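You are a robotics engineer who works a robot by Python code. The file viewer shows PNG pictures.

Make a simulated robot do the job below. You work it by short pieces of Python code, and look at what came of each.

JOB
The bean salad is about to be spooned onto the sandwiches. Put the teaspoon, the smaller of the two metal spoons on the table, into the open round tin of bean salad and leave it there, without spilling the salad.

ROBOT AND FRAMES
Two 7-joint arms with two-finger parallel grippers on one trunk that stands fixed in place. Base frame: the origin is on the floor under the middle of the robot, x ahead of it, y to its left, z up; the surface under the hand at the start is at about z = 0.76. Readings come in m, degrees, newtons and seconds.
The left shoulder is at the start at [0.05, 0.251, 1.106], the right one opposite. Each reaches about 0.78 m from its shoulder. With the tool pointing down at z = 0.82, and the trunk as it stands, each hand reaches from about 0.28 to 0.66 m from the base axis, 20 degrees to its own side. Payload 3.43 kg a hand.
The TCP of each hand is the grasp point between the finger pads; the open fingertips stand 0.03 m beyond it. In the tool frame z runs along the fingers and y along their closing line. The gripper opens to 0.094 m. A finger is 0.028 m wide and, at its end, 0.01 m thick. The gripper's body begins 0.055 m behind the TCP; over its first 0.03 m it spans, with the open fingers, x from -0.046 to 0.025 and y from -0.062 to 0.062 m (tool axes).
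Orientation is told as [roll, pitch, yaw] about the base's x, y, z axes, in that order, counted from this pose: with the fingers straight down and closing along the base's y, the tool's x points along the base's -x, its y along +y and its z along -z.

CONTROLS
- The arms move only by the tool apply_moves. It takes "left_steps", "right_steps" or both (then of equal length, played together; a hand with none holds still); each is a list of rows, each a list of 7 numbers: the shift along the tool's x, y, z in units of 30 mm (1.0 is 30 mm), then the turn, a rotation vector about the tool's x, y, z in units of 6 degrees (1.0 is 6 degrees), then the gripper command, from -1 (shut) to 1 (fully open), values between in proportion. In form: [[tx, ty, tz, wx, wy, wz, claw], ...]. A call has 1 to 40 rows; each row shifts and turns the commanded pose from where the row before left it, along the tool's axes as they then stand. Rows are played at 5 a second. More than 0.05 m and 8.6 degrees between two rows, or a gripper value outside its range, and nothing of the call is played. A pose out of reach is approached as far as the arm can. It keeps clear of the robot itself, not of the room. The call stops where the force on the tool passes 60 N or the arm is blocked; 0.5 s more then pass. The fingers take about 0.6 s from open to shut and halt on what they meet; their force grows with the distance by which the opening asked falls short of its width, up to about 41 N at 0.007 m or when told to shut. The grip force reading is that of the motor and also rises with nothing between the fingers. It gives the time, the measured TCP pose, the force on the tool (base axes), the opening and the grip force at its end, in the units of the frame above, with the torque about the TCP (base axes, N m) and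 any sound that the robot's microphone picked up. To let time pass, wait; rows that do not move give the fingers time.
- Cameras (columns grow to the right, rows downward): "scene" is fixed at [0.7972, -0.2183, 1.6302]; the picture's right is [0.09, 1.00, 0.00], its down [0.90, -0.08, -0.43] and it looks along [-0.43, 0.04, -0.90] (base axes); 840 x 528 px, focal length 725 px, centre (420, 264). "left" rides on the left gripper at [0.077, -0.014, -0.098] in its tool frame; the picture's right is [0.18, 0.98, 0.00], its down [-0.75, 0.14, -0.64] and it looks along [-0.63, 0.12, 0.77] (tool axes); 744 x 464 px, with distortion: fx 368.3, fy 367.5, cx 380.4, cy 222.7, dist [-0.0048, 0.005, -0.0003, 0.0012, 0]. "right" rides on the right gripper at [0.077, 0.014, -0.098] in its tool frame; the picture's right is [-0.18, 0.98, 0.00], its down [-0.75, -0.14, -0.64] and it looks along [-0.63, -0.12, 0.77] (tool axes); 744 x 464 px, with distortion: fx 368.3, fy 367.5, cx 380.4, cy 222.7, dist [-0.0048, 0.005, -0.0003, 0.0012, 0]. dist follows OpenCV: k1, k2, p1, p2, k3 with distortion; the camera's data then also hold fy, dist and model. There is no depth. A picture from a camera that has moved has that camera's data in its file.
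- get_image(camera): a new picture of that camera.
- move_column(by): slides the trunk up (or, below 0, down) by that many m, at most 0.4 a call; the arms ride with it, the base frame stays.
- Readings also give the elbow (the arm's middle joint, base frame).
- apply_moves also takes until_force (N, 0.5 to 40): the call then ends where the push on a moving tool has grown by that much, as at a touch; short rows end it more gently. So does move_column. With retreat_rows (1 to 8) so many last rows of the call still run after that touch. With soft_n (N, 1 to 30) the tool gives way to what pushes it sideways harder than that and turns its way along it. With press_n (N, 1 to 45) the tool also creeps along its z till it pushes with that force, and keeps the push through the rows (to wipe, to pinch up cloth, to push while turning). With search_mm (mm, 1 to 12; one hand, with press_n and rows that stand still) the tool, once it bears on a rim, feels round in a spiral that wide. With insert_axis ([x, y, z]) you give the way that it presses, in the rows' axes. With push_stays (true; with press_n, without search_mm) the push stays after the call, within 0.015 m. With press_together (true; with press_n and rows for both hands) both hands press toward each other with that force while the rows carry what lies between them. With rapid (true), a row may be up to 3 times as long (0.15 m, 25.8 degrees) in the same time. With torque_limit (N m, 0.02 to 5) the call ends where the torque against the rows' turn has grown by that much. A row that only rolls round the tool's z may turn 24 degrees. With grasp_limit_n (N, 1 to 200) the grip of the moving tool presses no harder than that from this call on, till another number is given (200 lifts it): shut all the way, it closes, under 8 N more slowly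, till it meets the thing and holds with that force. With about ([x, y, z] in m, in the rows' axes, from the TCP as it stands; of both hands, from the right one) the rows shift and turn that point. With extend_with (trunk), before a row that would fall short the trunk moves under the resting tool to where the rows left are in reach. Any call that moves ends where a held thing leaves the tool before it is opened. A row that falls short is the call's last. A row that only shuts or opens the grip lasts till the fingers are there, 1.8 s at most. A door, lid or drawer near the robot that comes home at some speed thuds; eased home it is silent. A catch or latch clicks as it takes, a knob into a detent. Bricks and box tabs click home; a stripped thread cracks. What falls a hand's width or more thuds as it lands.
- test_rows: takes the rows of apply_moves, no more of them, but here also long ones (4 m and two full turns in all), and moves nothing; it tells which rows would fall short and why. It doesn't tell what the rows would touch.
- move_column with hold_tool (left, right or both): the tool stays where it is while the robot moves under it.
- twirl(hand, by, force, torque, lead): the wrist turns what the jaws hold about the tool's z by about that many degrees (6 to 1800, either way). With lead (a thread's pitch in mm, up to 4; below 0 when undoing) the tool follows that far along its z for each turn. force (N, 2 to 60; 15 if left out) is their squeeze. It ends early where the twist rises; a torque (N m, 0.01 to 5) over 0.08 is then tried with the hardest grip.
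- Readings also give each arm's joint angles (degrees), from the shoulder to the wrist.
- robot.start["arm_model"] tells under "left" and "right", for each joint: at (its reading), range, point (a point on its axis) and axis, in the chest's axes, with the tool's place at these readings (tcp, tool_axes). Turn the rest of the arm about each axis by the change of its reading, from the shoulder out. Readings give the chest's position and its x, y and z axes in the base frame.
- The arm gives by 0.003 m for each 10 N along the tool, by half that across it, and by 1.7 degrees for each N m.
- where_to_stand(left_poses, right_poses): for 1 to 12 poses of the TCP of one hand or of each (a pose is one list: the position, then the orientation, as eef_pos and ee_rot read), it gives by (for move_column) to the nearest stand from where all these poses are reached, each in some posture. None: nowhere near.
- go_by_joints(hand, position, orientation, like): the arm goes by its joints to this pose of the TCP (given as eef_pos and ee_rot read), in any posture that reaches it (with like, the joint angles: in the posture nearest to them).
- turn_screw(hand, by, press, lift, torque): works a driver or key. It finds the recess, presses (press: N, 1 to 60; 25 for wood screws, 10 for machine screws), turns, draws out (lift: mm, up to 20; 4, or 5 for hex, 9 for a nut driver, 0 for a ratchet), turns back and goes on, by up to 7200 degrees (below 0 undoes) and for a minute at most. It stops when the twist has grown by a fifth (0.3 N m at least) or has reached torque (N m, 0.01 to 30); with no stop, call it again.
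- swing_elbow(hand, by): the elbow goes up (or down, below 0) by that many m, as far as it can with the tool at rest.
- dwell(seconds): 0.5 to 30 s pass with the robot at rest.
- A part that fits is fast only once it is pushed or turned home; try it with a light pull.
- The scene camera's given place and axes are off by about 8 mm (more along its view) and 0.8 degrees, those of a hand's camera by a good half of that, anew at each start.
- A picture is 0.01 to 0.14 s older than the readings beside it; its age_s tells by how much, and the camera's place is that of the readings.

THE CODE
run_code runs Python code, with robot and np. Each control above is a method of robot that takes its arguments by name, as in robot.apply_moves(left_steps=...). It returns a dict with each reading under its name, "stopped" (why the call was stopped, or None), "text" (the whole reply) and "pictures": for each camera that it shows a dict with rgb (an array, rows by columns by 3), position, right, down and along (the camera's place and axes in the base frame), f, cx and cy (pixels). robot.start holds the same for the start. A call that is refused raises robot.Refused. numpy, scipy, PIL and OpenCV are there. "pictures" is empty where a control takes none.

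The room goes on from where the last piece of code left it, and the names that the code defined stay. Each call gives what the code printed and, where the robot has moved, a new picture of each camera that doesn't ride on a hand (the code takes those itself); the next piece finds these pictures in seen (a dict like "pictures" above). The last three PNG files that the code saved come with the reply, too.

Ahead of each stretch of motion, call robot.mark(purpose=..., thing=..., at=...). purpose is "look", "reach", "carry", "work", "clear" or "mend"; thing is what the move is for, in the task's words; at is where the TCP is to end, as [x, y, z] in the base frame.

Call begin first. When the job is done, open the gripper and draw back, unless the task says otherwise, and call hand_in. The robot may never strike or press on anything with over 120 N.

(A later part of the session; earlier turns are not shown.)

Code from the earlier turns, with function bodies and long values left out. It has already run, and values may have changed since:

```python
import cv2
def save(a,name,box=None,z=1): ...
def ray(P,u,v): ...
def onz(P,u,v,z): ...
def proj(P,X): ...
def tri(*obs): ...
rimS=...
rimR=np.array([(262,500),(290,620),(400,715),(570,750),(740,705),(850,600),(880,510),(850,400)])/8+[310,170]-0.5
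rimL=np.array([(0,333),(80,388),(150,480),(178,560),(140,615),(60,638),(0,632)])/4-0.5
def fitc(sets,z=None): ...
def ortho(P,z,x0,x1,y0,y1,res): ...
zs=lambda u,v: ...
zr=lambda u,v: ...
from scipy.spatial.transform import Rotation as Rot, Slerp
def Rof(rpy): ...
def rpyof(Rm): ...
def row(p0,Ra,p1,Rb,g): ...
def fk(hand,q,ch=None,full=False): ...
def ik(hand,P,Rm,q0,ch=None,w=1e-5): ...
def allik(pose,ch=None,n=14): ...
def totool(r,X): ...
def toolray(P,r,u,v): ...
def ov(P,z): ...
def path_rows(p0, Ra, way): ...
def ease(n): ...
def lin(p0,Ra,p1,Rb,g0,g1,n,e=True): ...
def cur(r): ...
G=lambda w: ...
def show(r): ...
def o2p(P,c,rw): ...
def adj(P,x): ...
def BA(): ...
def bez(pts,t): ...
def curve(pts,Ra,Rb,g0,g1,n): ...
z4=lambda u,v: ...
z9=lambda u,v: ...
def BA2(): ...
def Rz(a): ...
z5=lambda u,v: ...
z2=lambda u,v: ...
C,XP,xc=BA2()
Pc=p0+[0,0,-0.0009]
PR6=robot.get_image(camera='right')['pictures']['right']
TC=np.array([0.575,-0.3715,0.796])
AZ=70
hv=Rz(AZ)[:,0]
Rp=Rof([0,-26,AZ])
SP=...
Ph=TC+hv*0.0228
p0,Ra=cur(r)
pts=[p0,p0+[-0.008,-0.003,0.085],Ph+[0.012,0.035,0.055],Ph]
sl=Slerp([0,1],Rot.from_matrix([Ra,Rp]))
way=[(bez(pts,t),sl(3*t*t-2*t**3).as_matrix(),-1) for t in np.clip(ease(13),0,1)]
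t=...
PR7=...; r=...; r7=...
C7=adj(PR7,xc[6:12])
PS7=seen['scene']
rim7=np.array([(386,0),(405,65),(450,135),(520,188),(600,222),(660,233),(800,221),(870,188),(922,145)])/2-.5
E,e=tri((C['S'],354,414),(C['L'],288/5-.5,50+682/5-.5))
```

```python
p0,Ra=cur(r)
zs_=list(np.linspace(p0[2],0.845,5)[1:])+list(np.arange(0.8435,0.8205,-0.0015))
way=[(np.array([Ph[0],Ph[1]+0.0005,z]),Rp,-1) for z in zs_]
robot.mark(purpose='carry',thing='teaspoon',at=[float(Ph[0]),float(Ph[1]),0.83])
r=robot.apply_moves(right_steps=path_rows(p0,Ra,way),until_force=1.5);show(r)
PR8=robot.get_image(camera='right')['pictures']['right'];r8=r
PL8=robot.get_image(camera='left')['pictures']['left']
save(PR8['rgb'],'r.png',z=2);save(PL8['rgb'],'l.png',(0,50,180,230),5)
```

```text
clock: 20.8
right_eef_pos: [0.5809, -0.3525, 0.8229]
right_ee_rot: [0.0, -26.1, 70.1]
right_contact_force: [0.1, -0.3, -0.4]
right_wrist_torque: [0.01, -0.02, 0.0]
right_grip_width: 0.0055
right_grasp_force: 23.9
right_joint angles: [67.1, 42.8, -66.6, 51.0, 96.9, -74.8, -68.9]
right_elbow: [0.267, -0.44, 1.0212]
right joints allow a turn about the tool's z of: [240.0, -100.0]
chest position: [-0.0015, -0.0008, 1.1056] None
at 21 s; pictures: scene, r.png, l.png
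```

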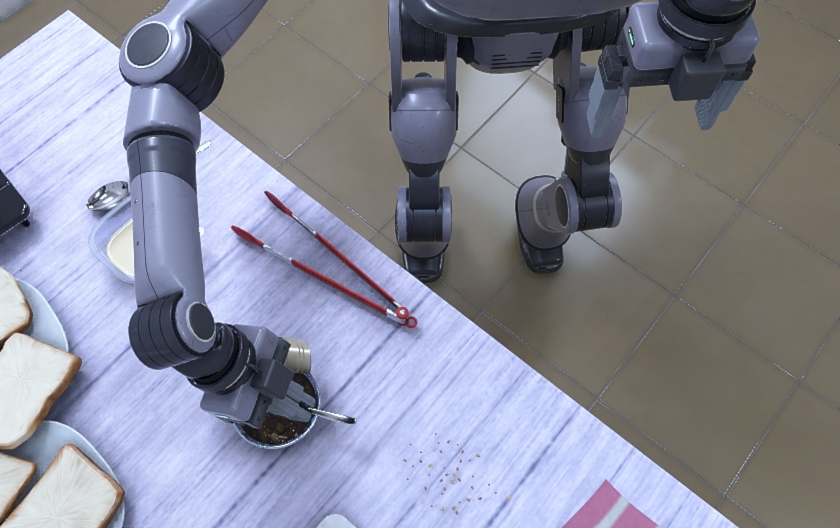

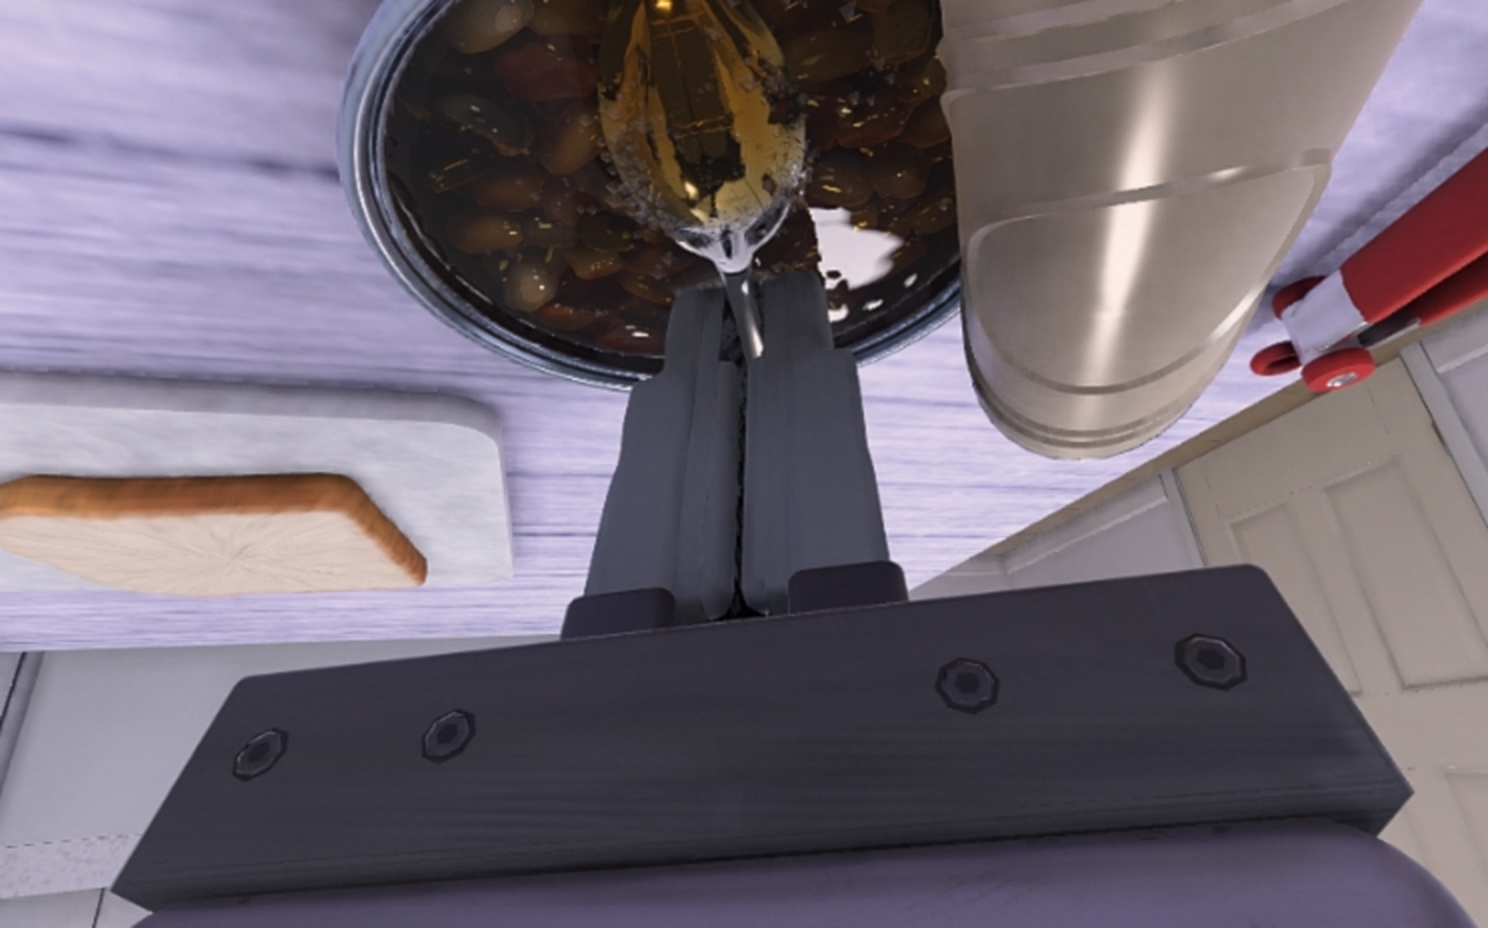

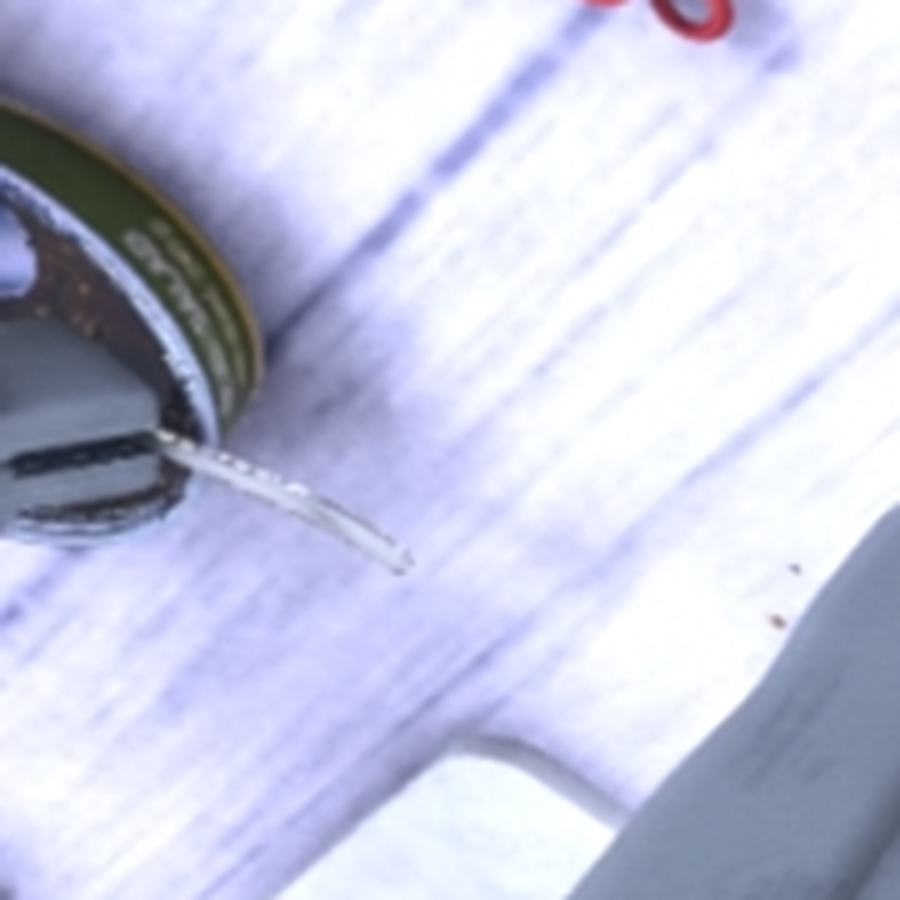

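```python
C8=adj(PR8,xc[6:12]);PS8=seen['scene']
for c,uv in((C['S'],(355.5,421.5)),(C['L'],(408/5-.5,50+568/5-.5)),(C['L'],(165/5-.5,50+445/5-.5)),(C['L'],(215/5-.5,50+466/5-.5))):
    o,d=toolray(c,r8,*uv);Xt=o+d*(0-o[1])/d[1];pp,Rm=cur(r8);X=pp+Rm@Xt;print(Xt,X,(X-TC)@hv)
for k,v in SP.items():
    X=pp+Rm@v;print(k,round((X-TC)@hv,4),round(X[2],4))
im=cv2.resize(PR8['rgb'],None,fx=2,fy=2,interpolation=cv2.INTER_CUBIC);im=(255*(im/255.)**0.6).astype(np.uint8)
a=np.linspace(0,6.283,90)
for rad,z,col in((.052,.797,(0,255,0)),(.048,.79,(255,0,0))):
    for u,v in proj(C8,np.c_[TC[0]+rad*np.cos(a),TC[1]+rad*np.sin(a),z+0*a])*2+.5: cv2.circle(im,(int(u),int(v)),1,col,-1)
save(im,'r.png',(300,0,1000,450),2);save(PS8['rgb'],'a.png',(220,330,370,460),7)
```

```text
[-0.0639  0.      0.0473] [ 0.6075 -0.279   0.8085] 0.09802699521603103
[-0.0654  0.      0.0449] [ 0.6076 -0.2787  0.8113] 0.09832787794257404
[-0.014   0.      0.0292] [ 0.5896 -0.3286  0.8028] 0.04529180698307903
[-0.023   0.      0.0332] [ 0.5929 -0.3193  0.8032] 0.0551746248373849
tip -0.0409 0.7764
b1 -0.0248 0.7732
b0 -0.0132 0.7744
neck 0.0035 0.7926
near 0.0205 0.7898
far 0.0456 0.8021
heel 0.0792 0.8041
end 0.0958 0.8111
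at 21 s; pictures: r.png, a.png
```

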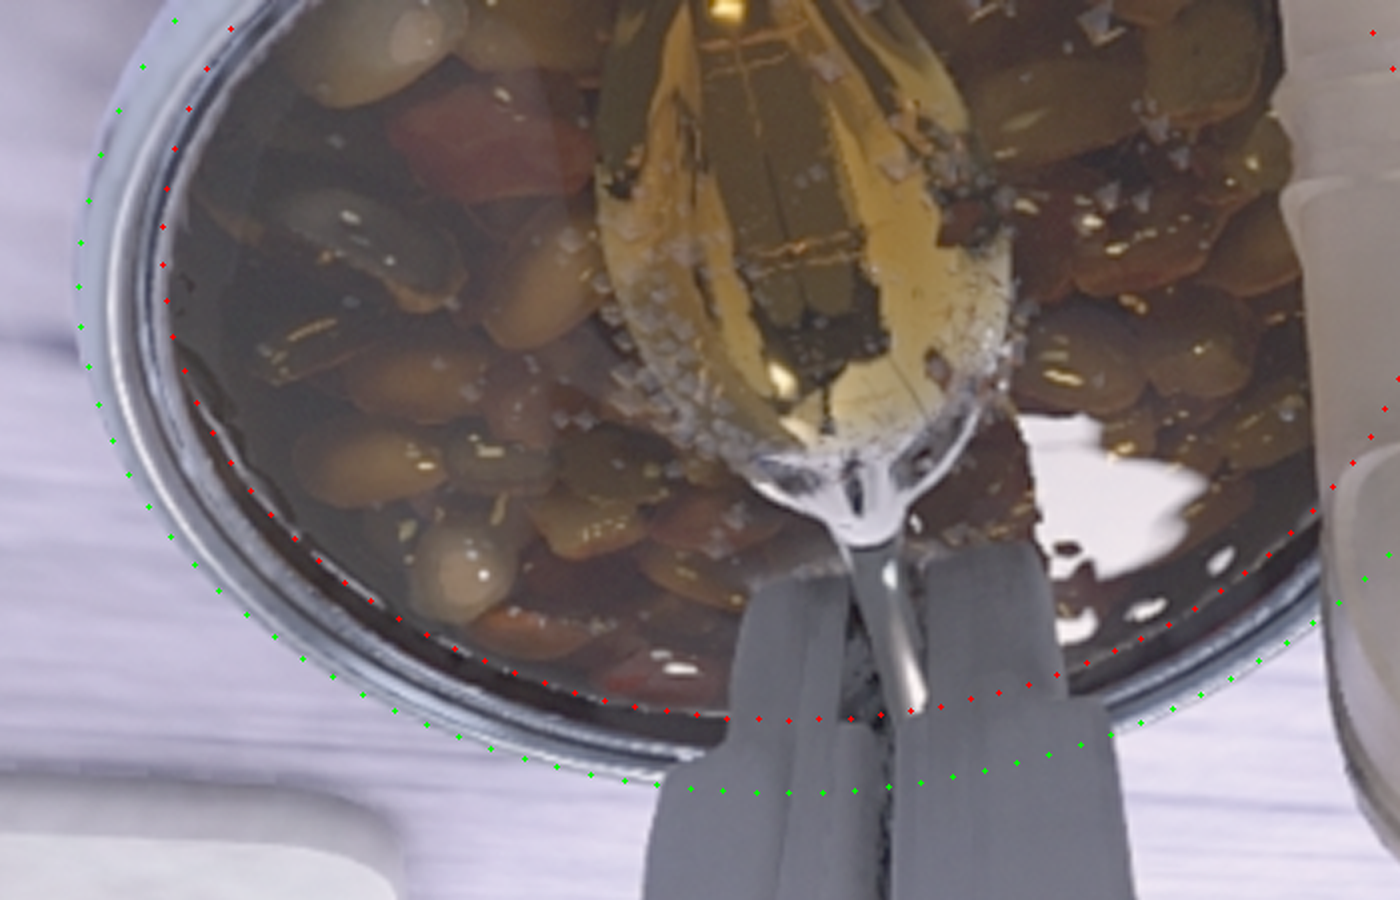

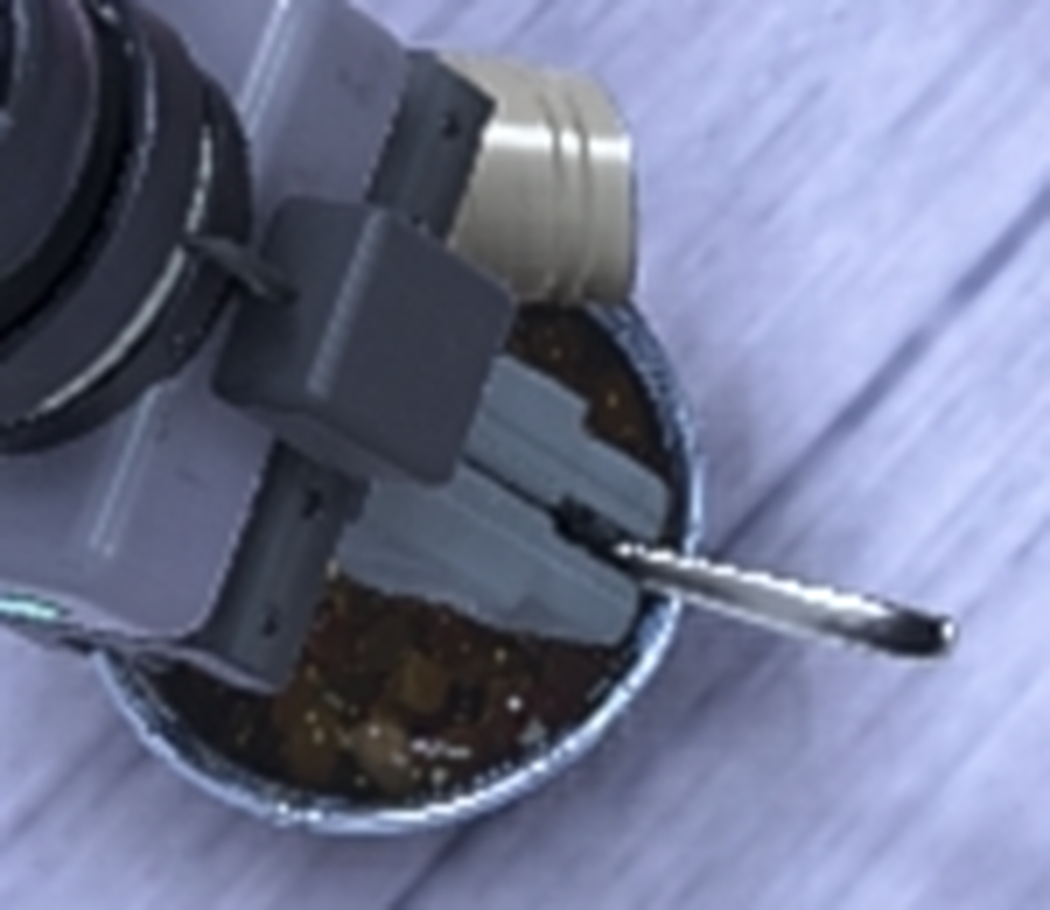

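```python
p0,Ra=cur(r)
Pout=p0+[-0.02,0.035,0.15]
robot.mark(purpose='clear',thing='teaspoon',at=p0.tolist())
r=robot.apply_moves(right_steps=[[0,0,0,0,0,0,G(0.013)],[0,0,0,0,0,0,G(0.02)]]);show(r)
PR9=robot.get_image(camera='right')['pictures']['right'];r9=r
PL9=robot.get_image(camera='left')['pictures']['left']
save(PR9['rgb'],'r.png',(150,0,520,260),3);save(PL9['rgb'],'l.png',(0,50,180,230),5)
```

```text
clock: 22.2
right_eef_pos: [0.5809, -0.352, 0.8228]
right_ee_rot: [0.0, -26.1, 70.1]
right_contact_force: [0.2, 0.3, -0.5]
right_mean force: [0.06, 0.1, 0.04]
right_wrist_torque: [0.0, -0.04, 0.0]
right_grip_width: 0.0204
right_grasp_force: 0.1
right_joint angles: [67.1, 42.8, -66.5, 51.0, 96.9, -74.8, -68.8]
right_elbow: [0.267, -0.44, 1.0212]
right joints allow a turn about the tool's z of: [240.0, -100.0]
chest position: [-0.0015, -0.0008, 1.1056] None
at 22 s; pictures: scene, r.png, l.png
```

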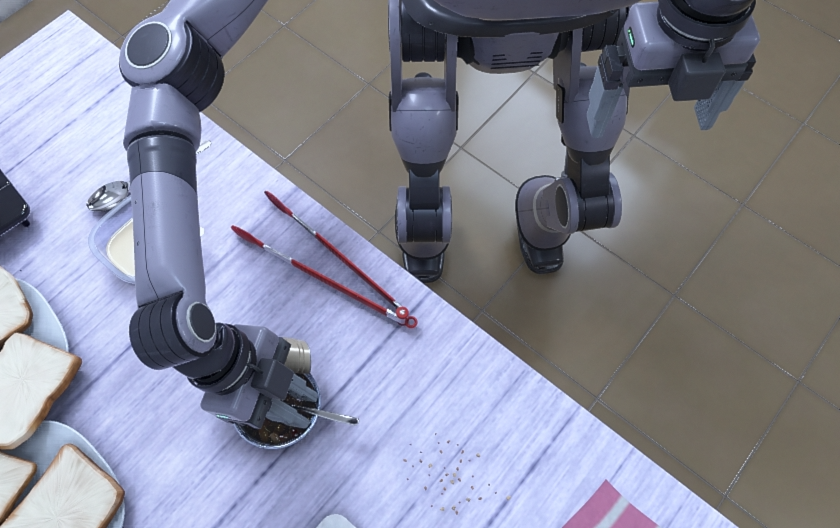

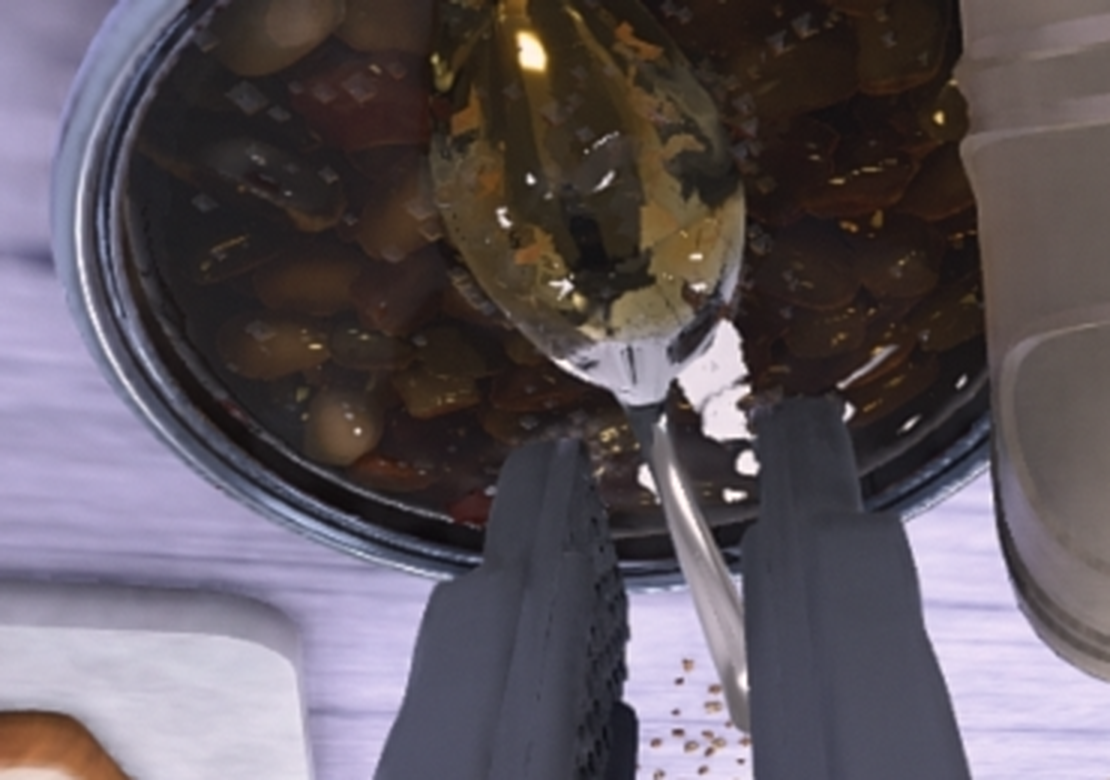

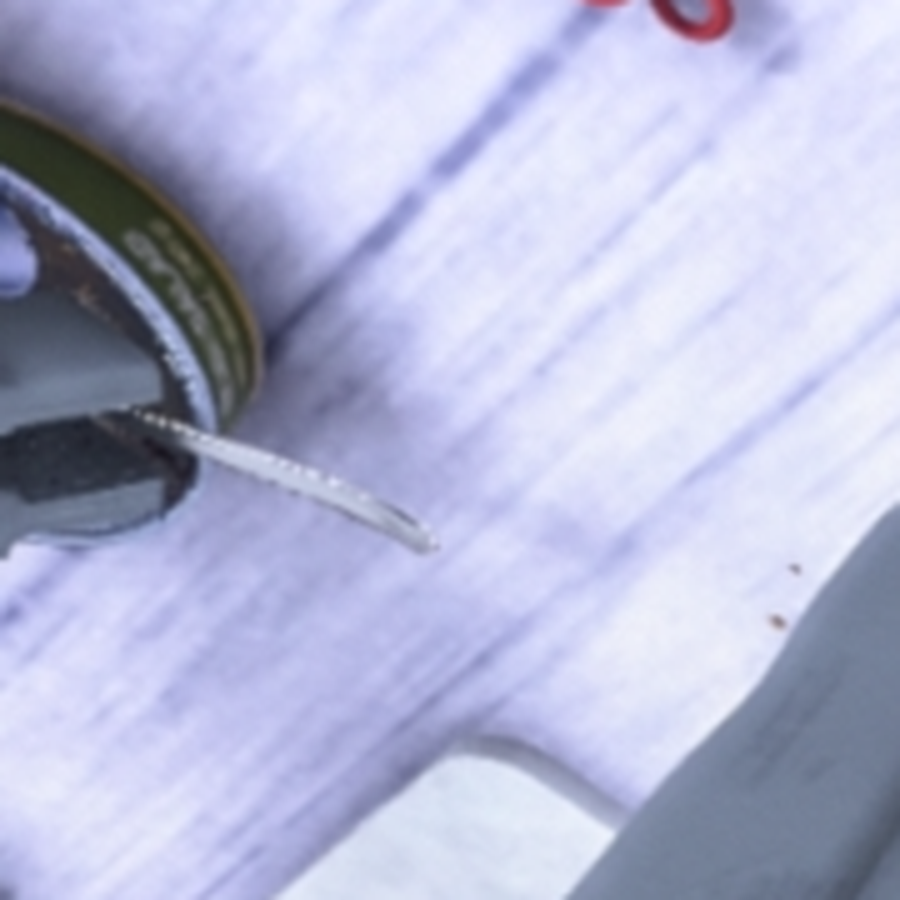

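```python
p0,Ra=cur(r)
Pout=np.array([0.535,-0.43,1.0]);Ro=Rof([0,-12,70])
way=curve([p0,p0+[0,-0.005,0.10],Pout],Ra,Ro,0,0,10)
way=[(P,Rm,G(0.02) if P[2]<0.91 else min(1,G(0.02+(P[2]-0.90)*1.0))) for P,Rm,g in way]
t=robot.test_rows(right_steps=path_rows(p0,Ra,way))['text'];print(t)
if 'short' not in t:
    robot.mark(purpose='clear',thing='teaspoon',at=Pout.tolist())
    r=robot.apply_moves(right_steps=path_rows(p0,Ra,way));show(r)
    PRa=robot.get_image(camera='right')['pictures']['right']
    PLa=robot.get_image(camera='left')['pictures']['left'];PSa=robot.get_image(camera='scene')['pictures']['scene']
    save(PRa['rgb'],'r.png',z=2);save(PLa['rgb'],'l.png',(0,50,180,230),5);save(PSa['rgb'],'a.png',(200,310,390,480),6)
```

```text
every row is in reach
clock: 27.3
right_eef_pos: [0.5344, -0.43, 0.9996]
right_ee_rot: [-0.1, -12.2, 69.9]
right_contact_force: [0.6, -0.4, 1.2]
right_wrist_torque: [0.0, -0.01, -0.02]
right_grip_width: 0.094
right_grasp_force: 0.0
right_joint angles: [87.8, 53.2, -68.1, 61.6, 90.0, -101.1, -60.6]
right_elbow: [0.2428, -0.4804, 1.1059]
right joints allow a turn about the tool's z of: [230.0, -110.0]
chest position: [-0.0016, -0.0008, 1.106] None
at 27 s; pictures: scene, r.png, l.png, a.png
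```

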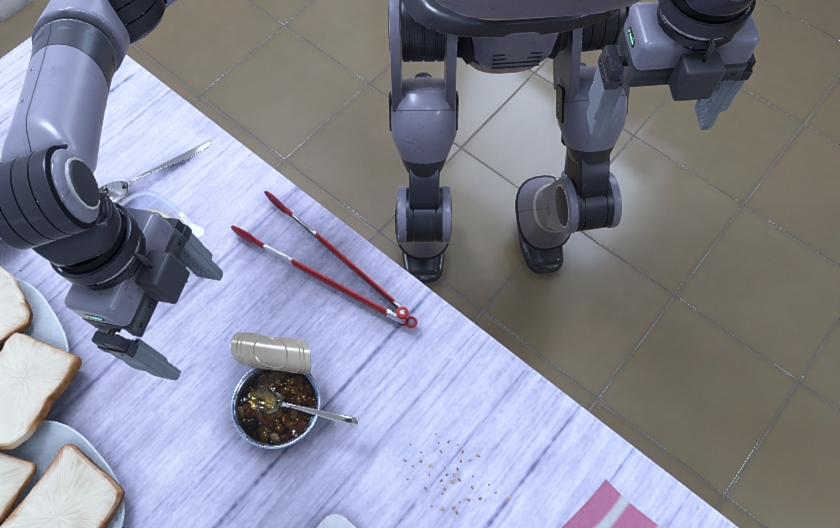

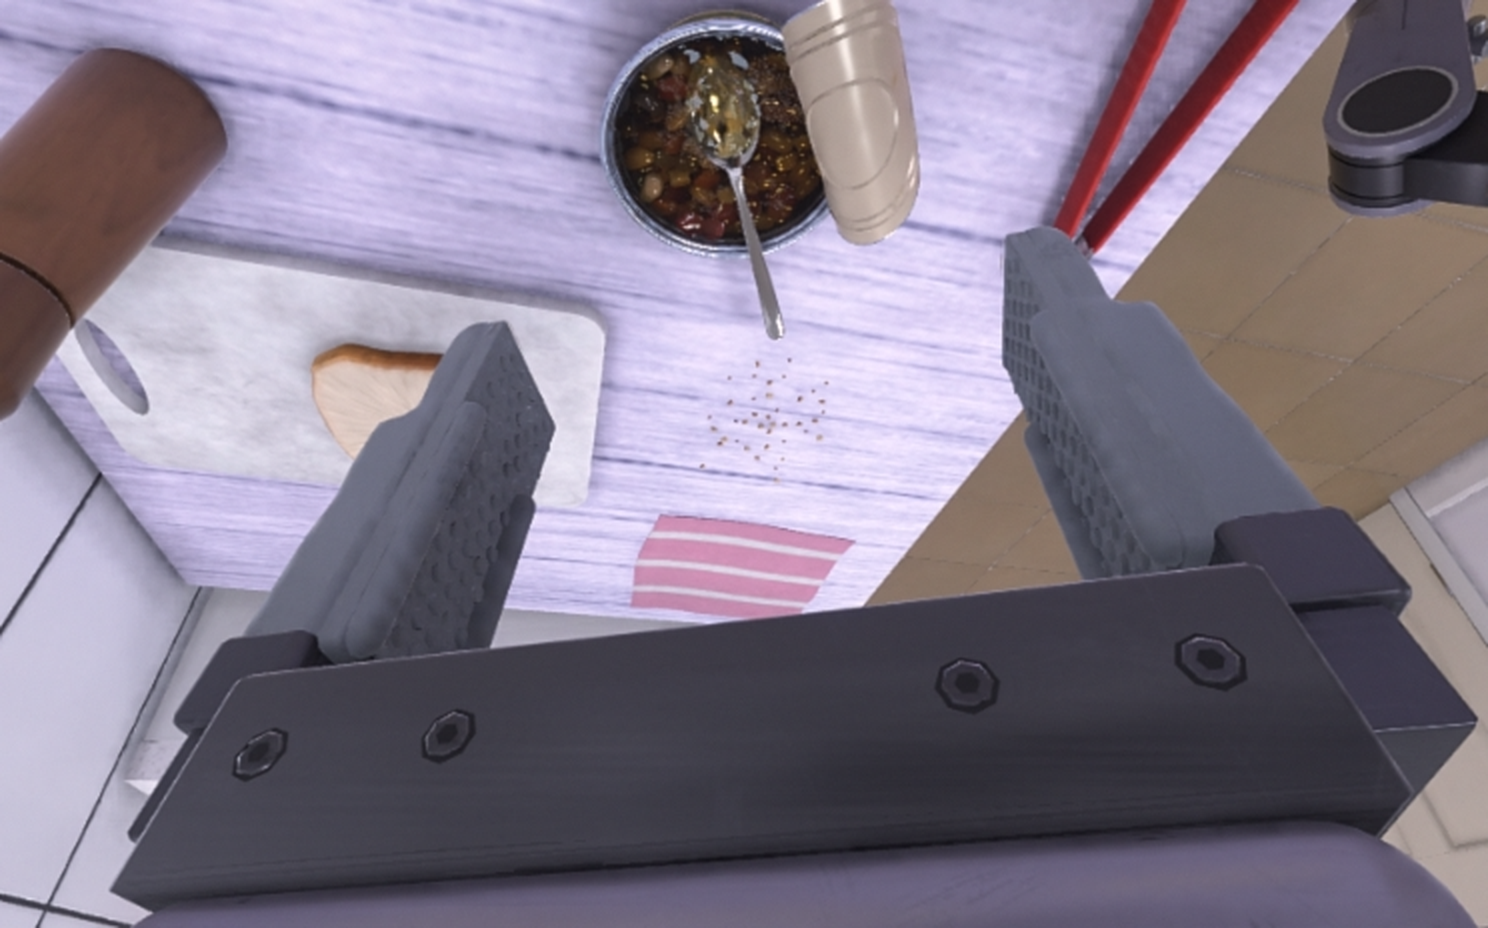

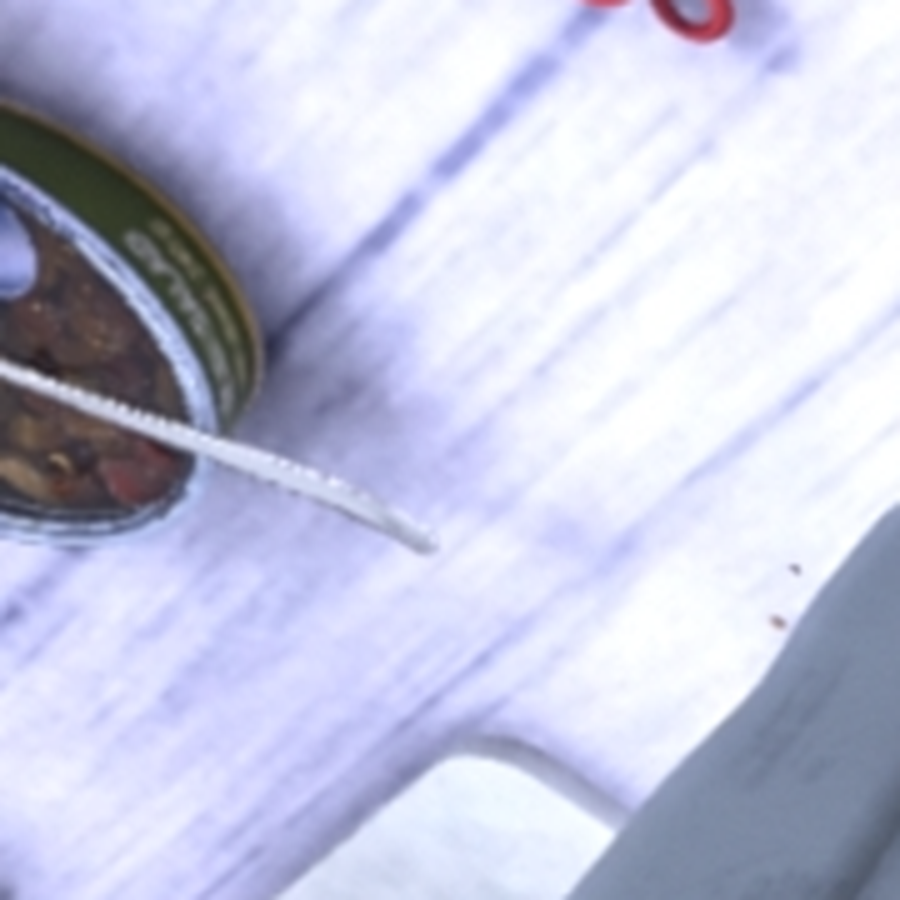

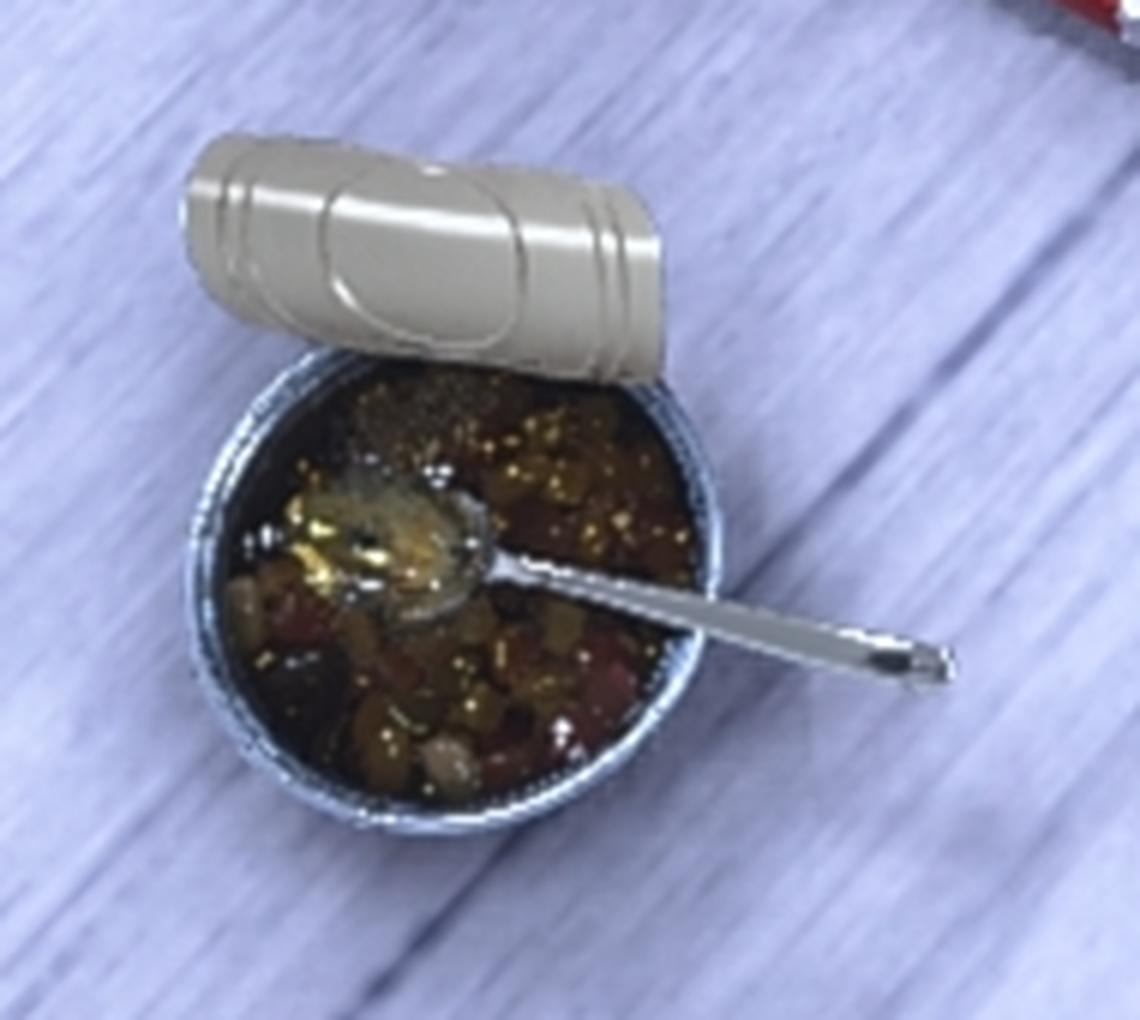

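```python
PRb=robot.get_image(camera='right')['pictures']['right']
Cb=adj(PRb,xc[6:12])
f=lambda P:ortho(P,0.76,0.42,0.84,-0.56,-0.12,0.0007)
save(np.hstack([f(C['R0']),f(Cb)]),'r.png')
save(robot.get_image(camera='left')['pictures']['left']['rgb'],'l.png',(0,50,180,230),5)
```

```text
at 30 s; pictures: r.png, l.png
```

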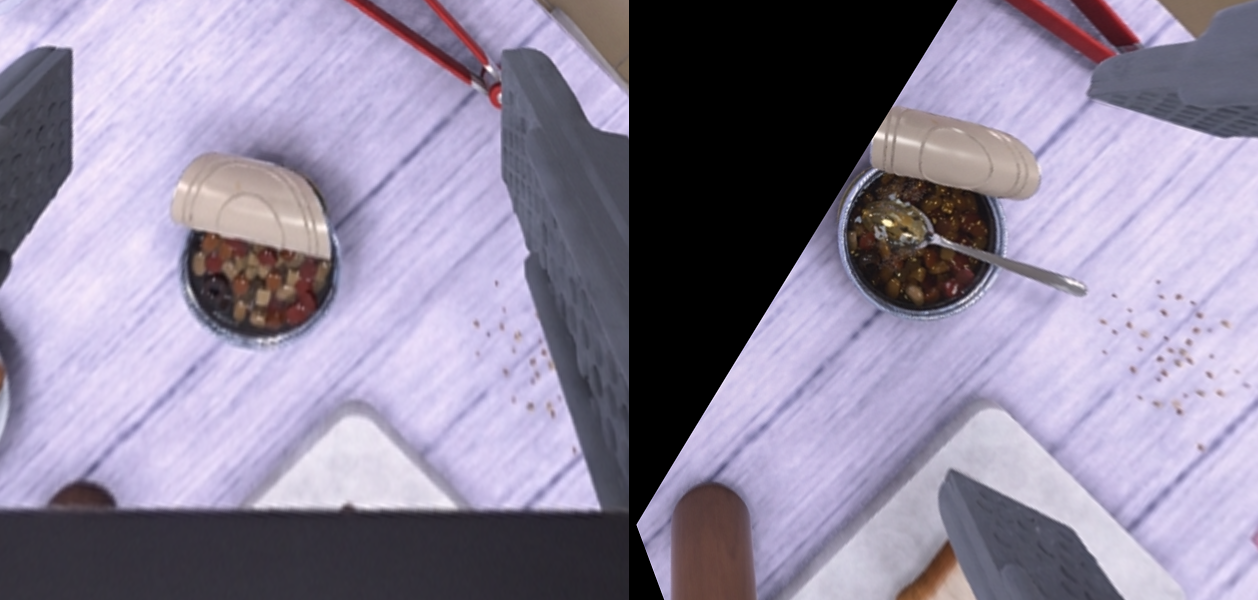

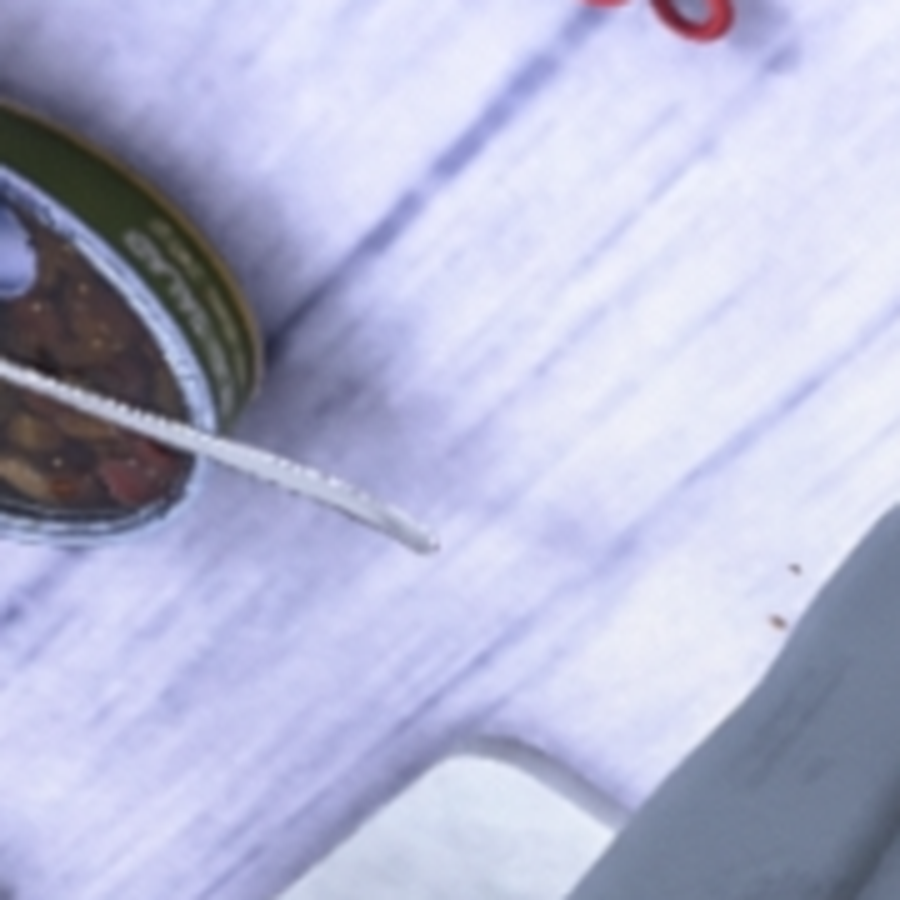

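Request:
hand_in()

```text
Handed in.
```

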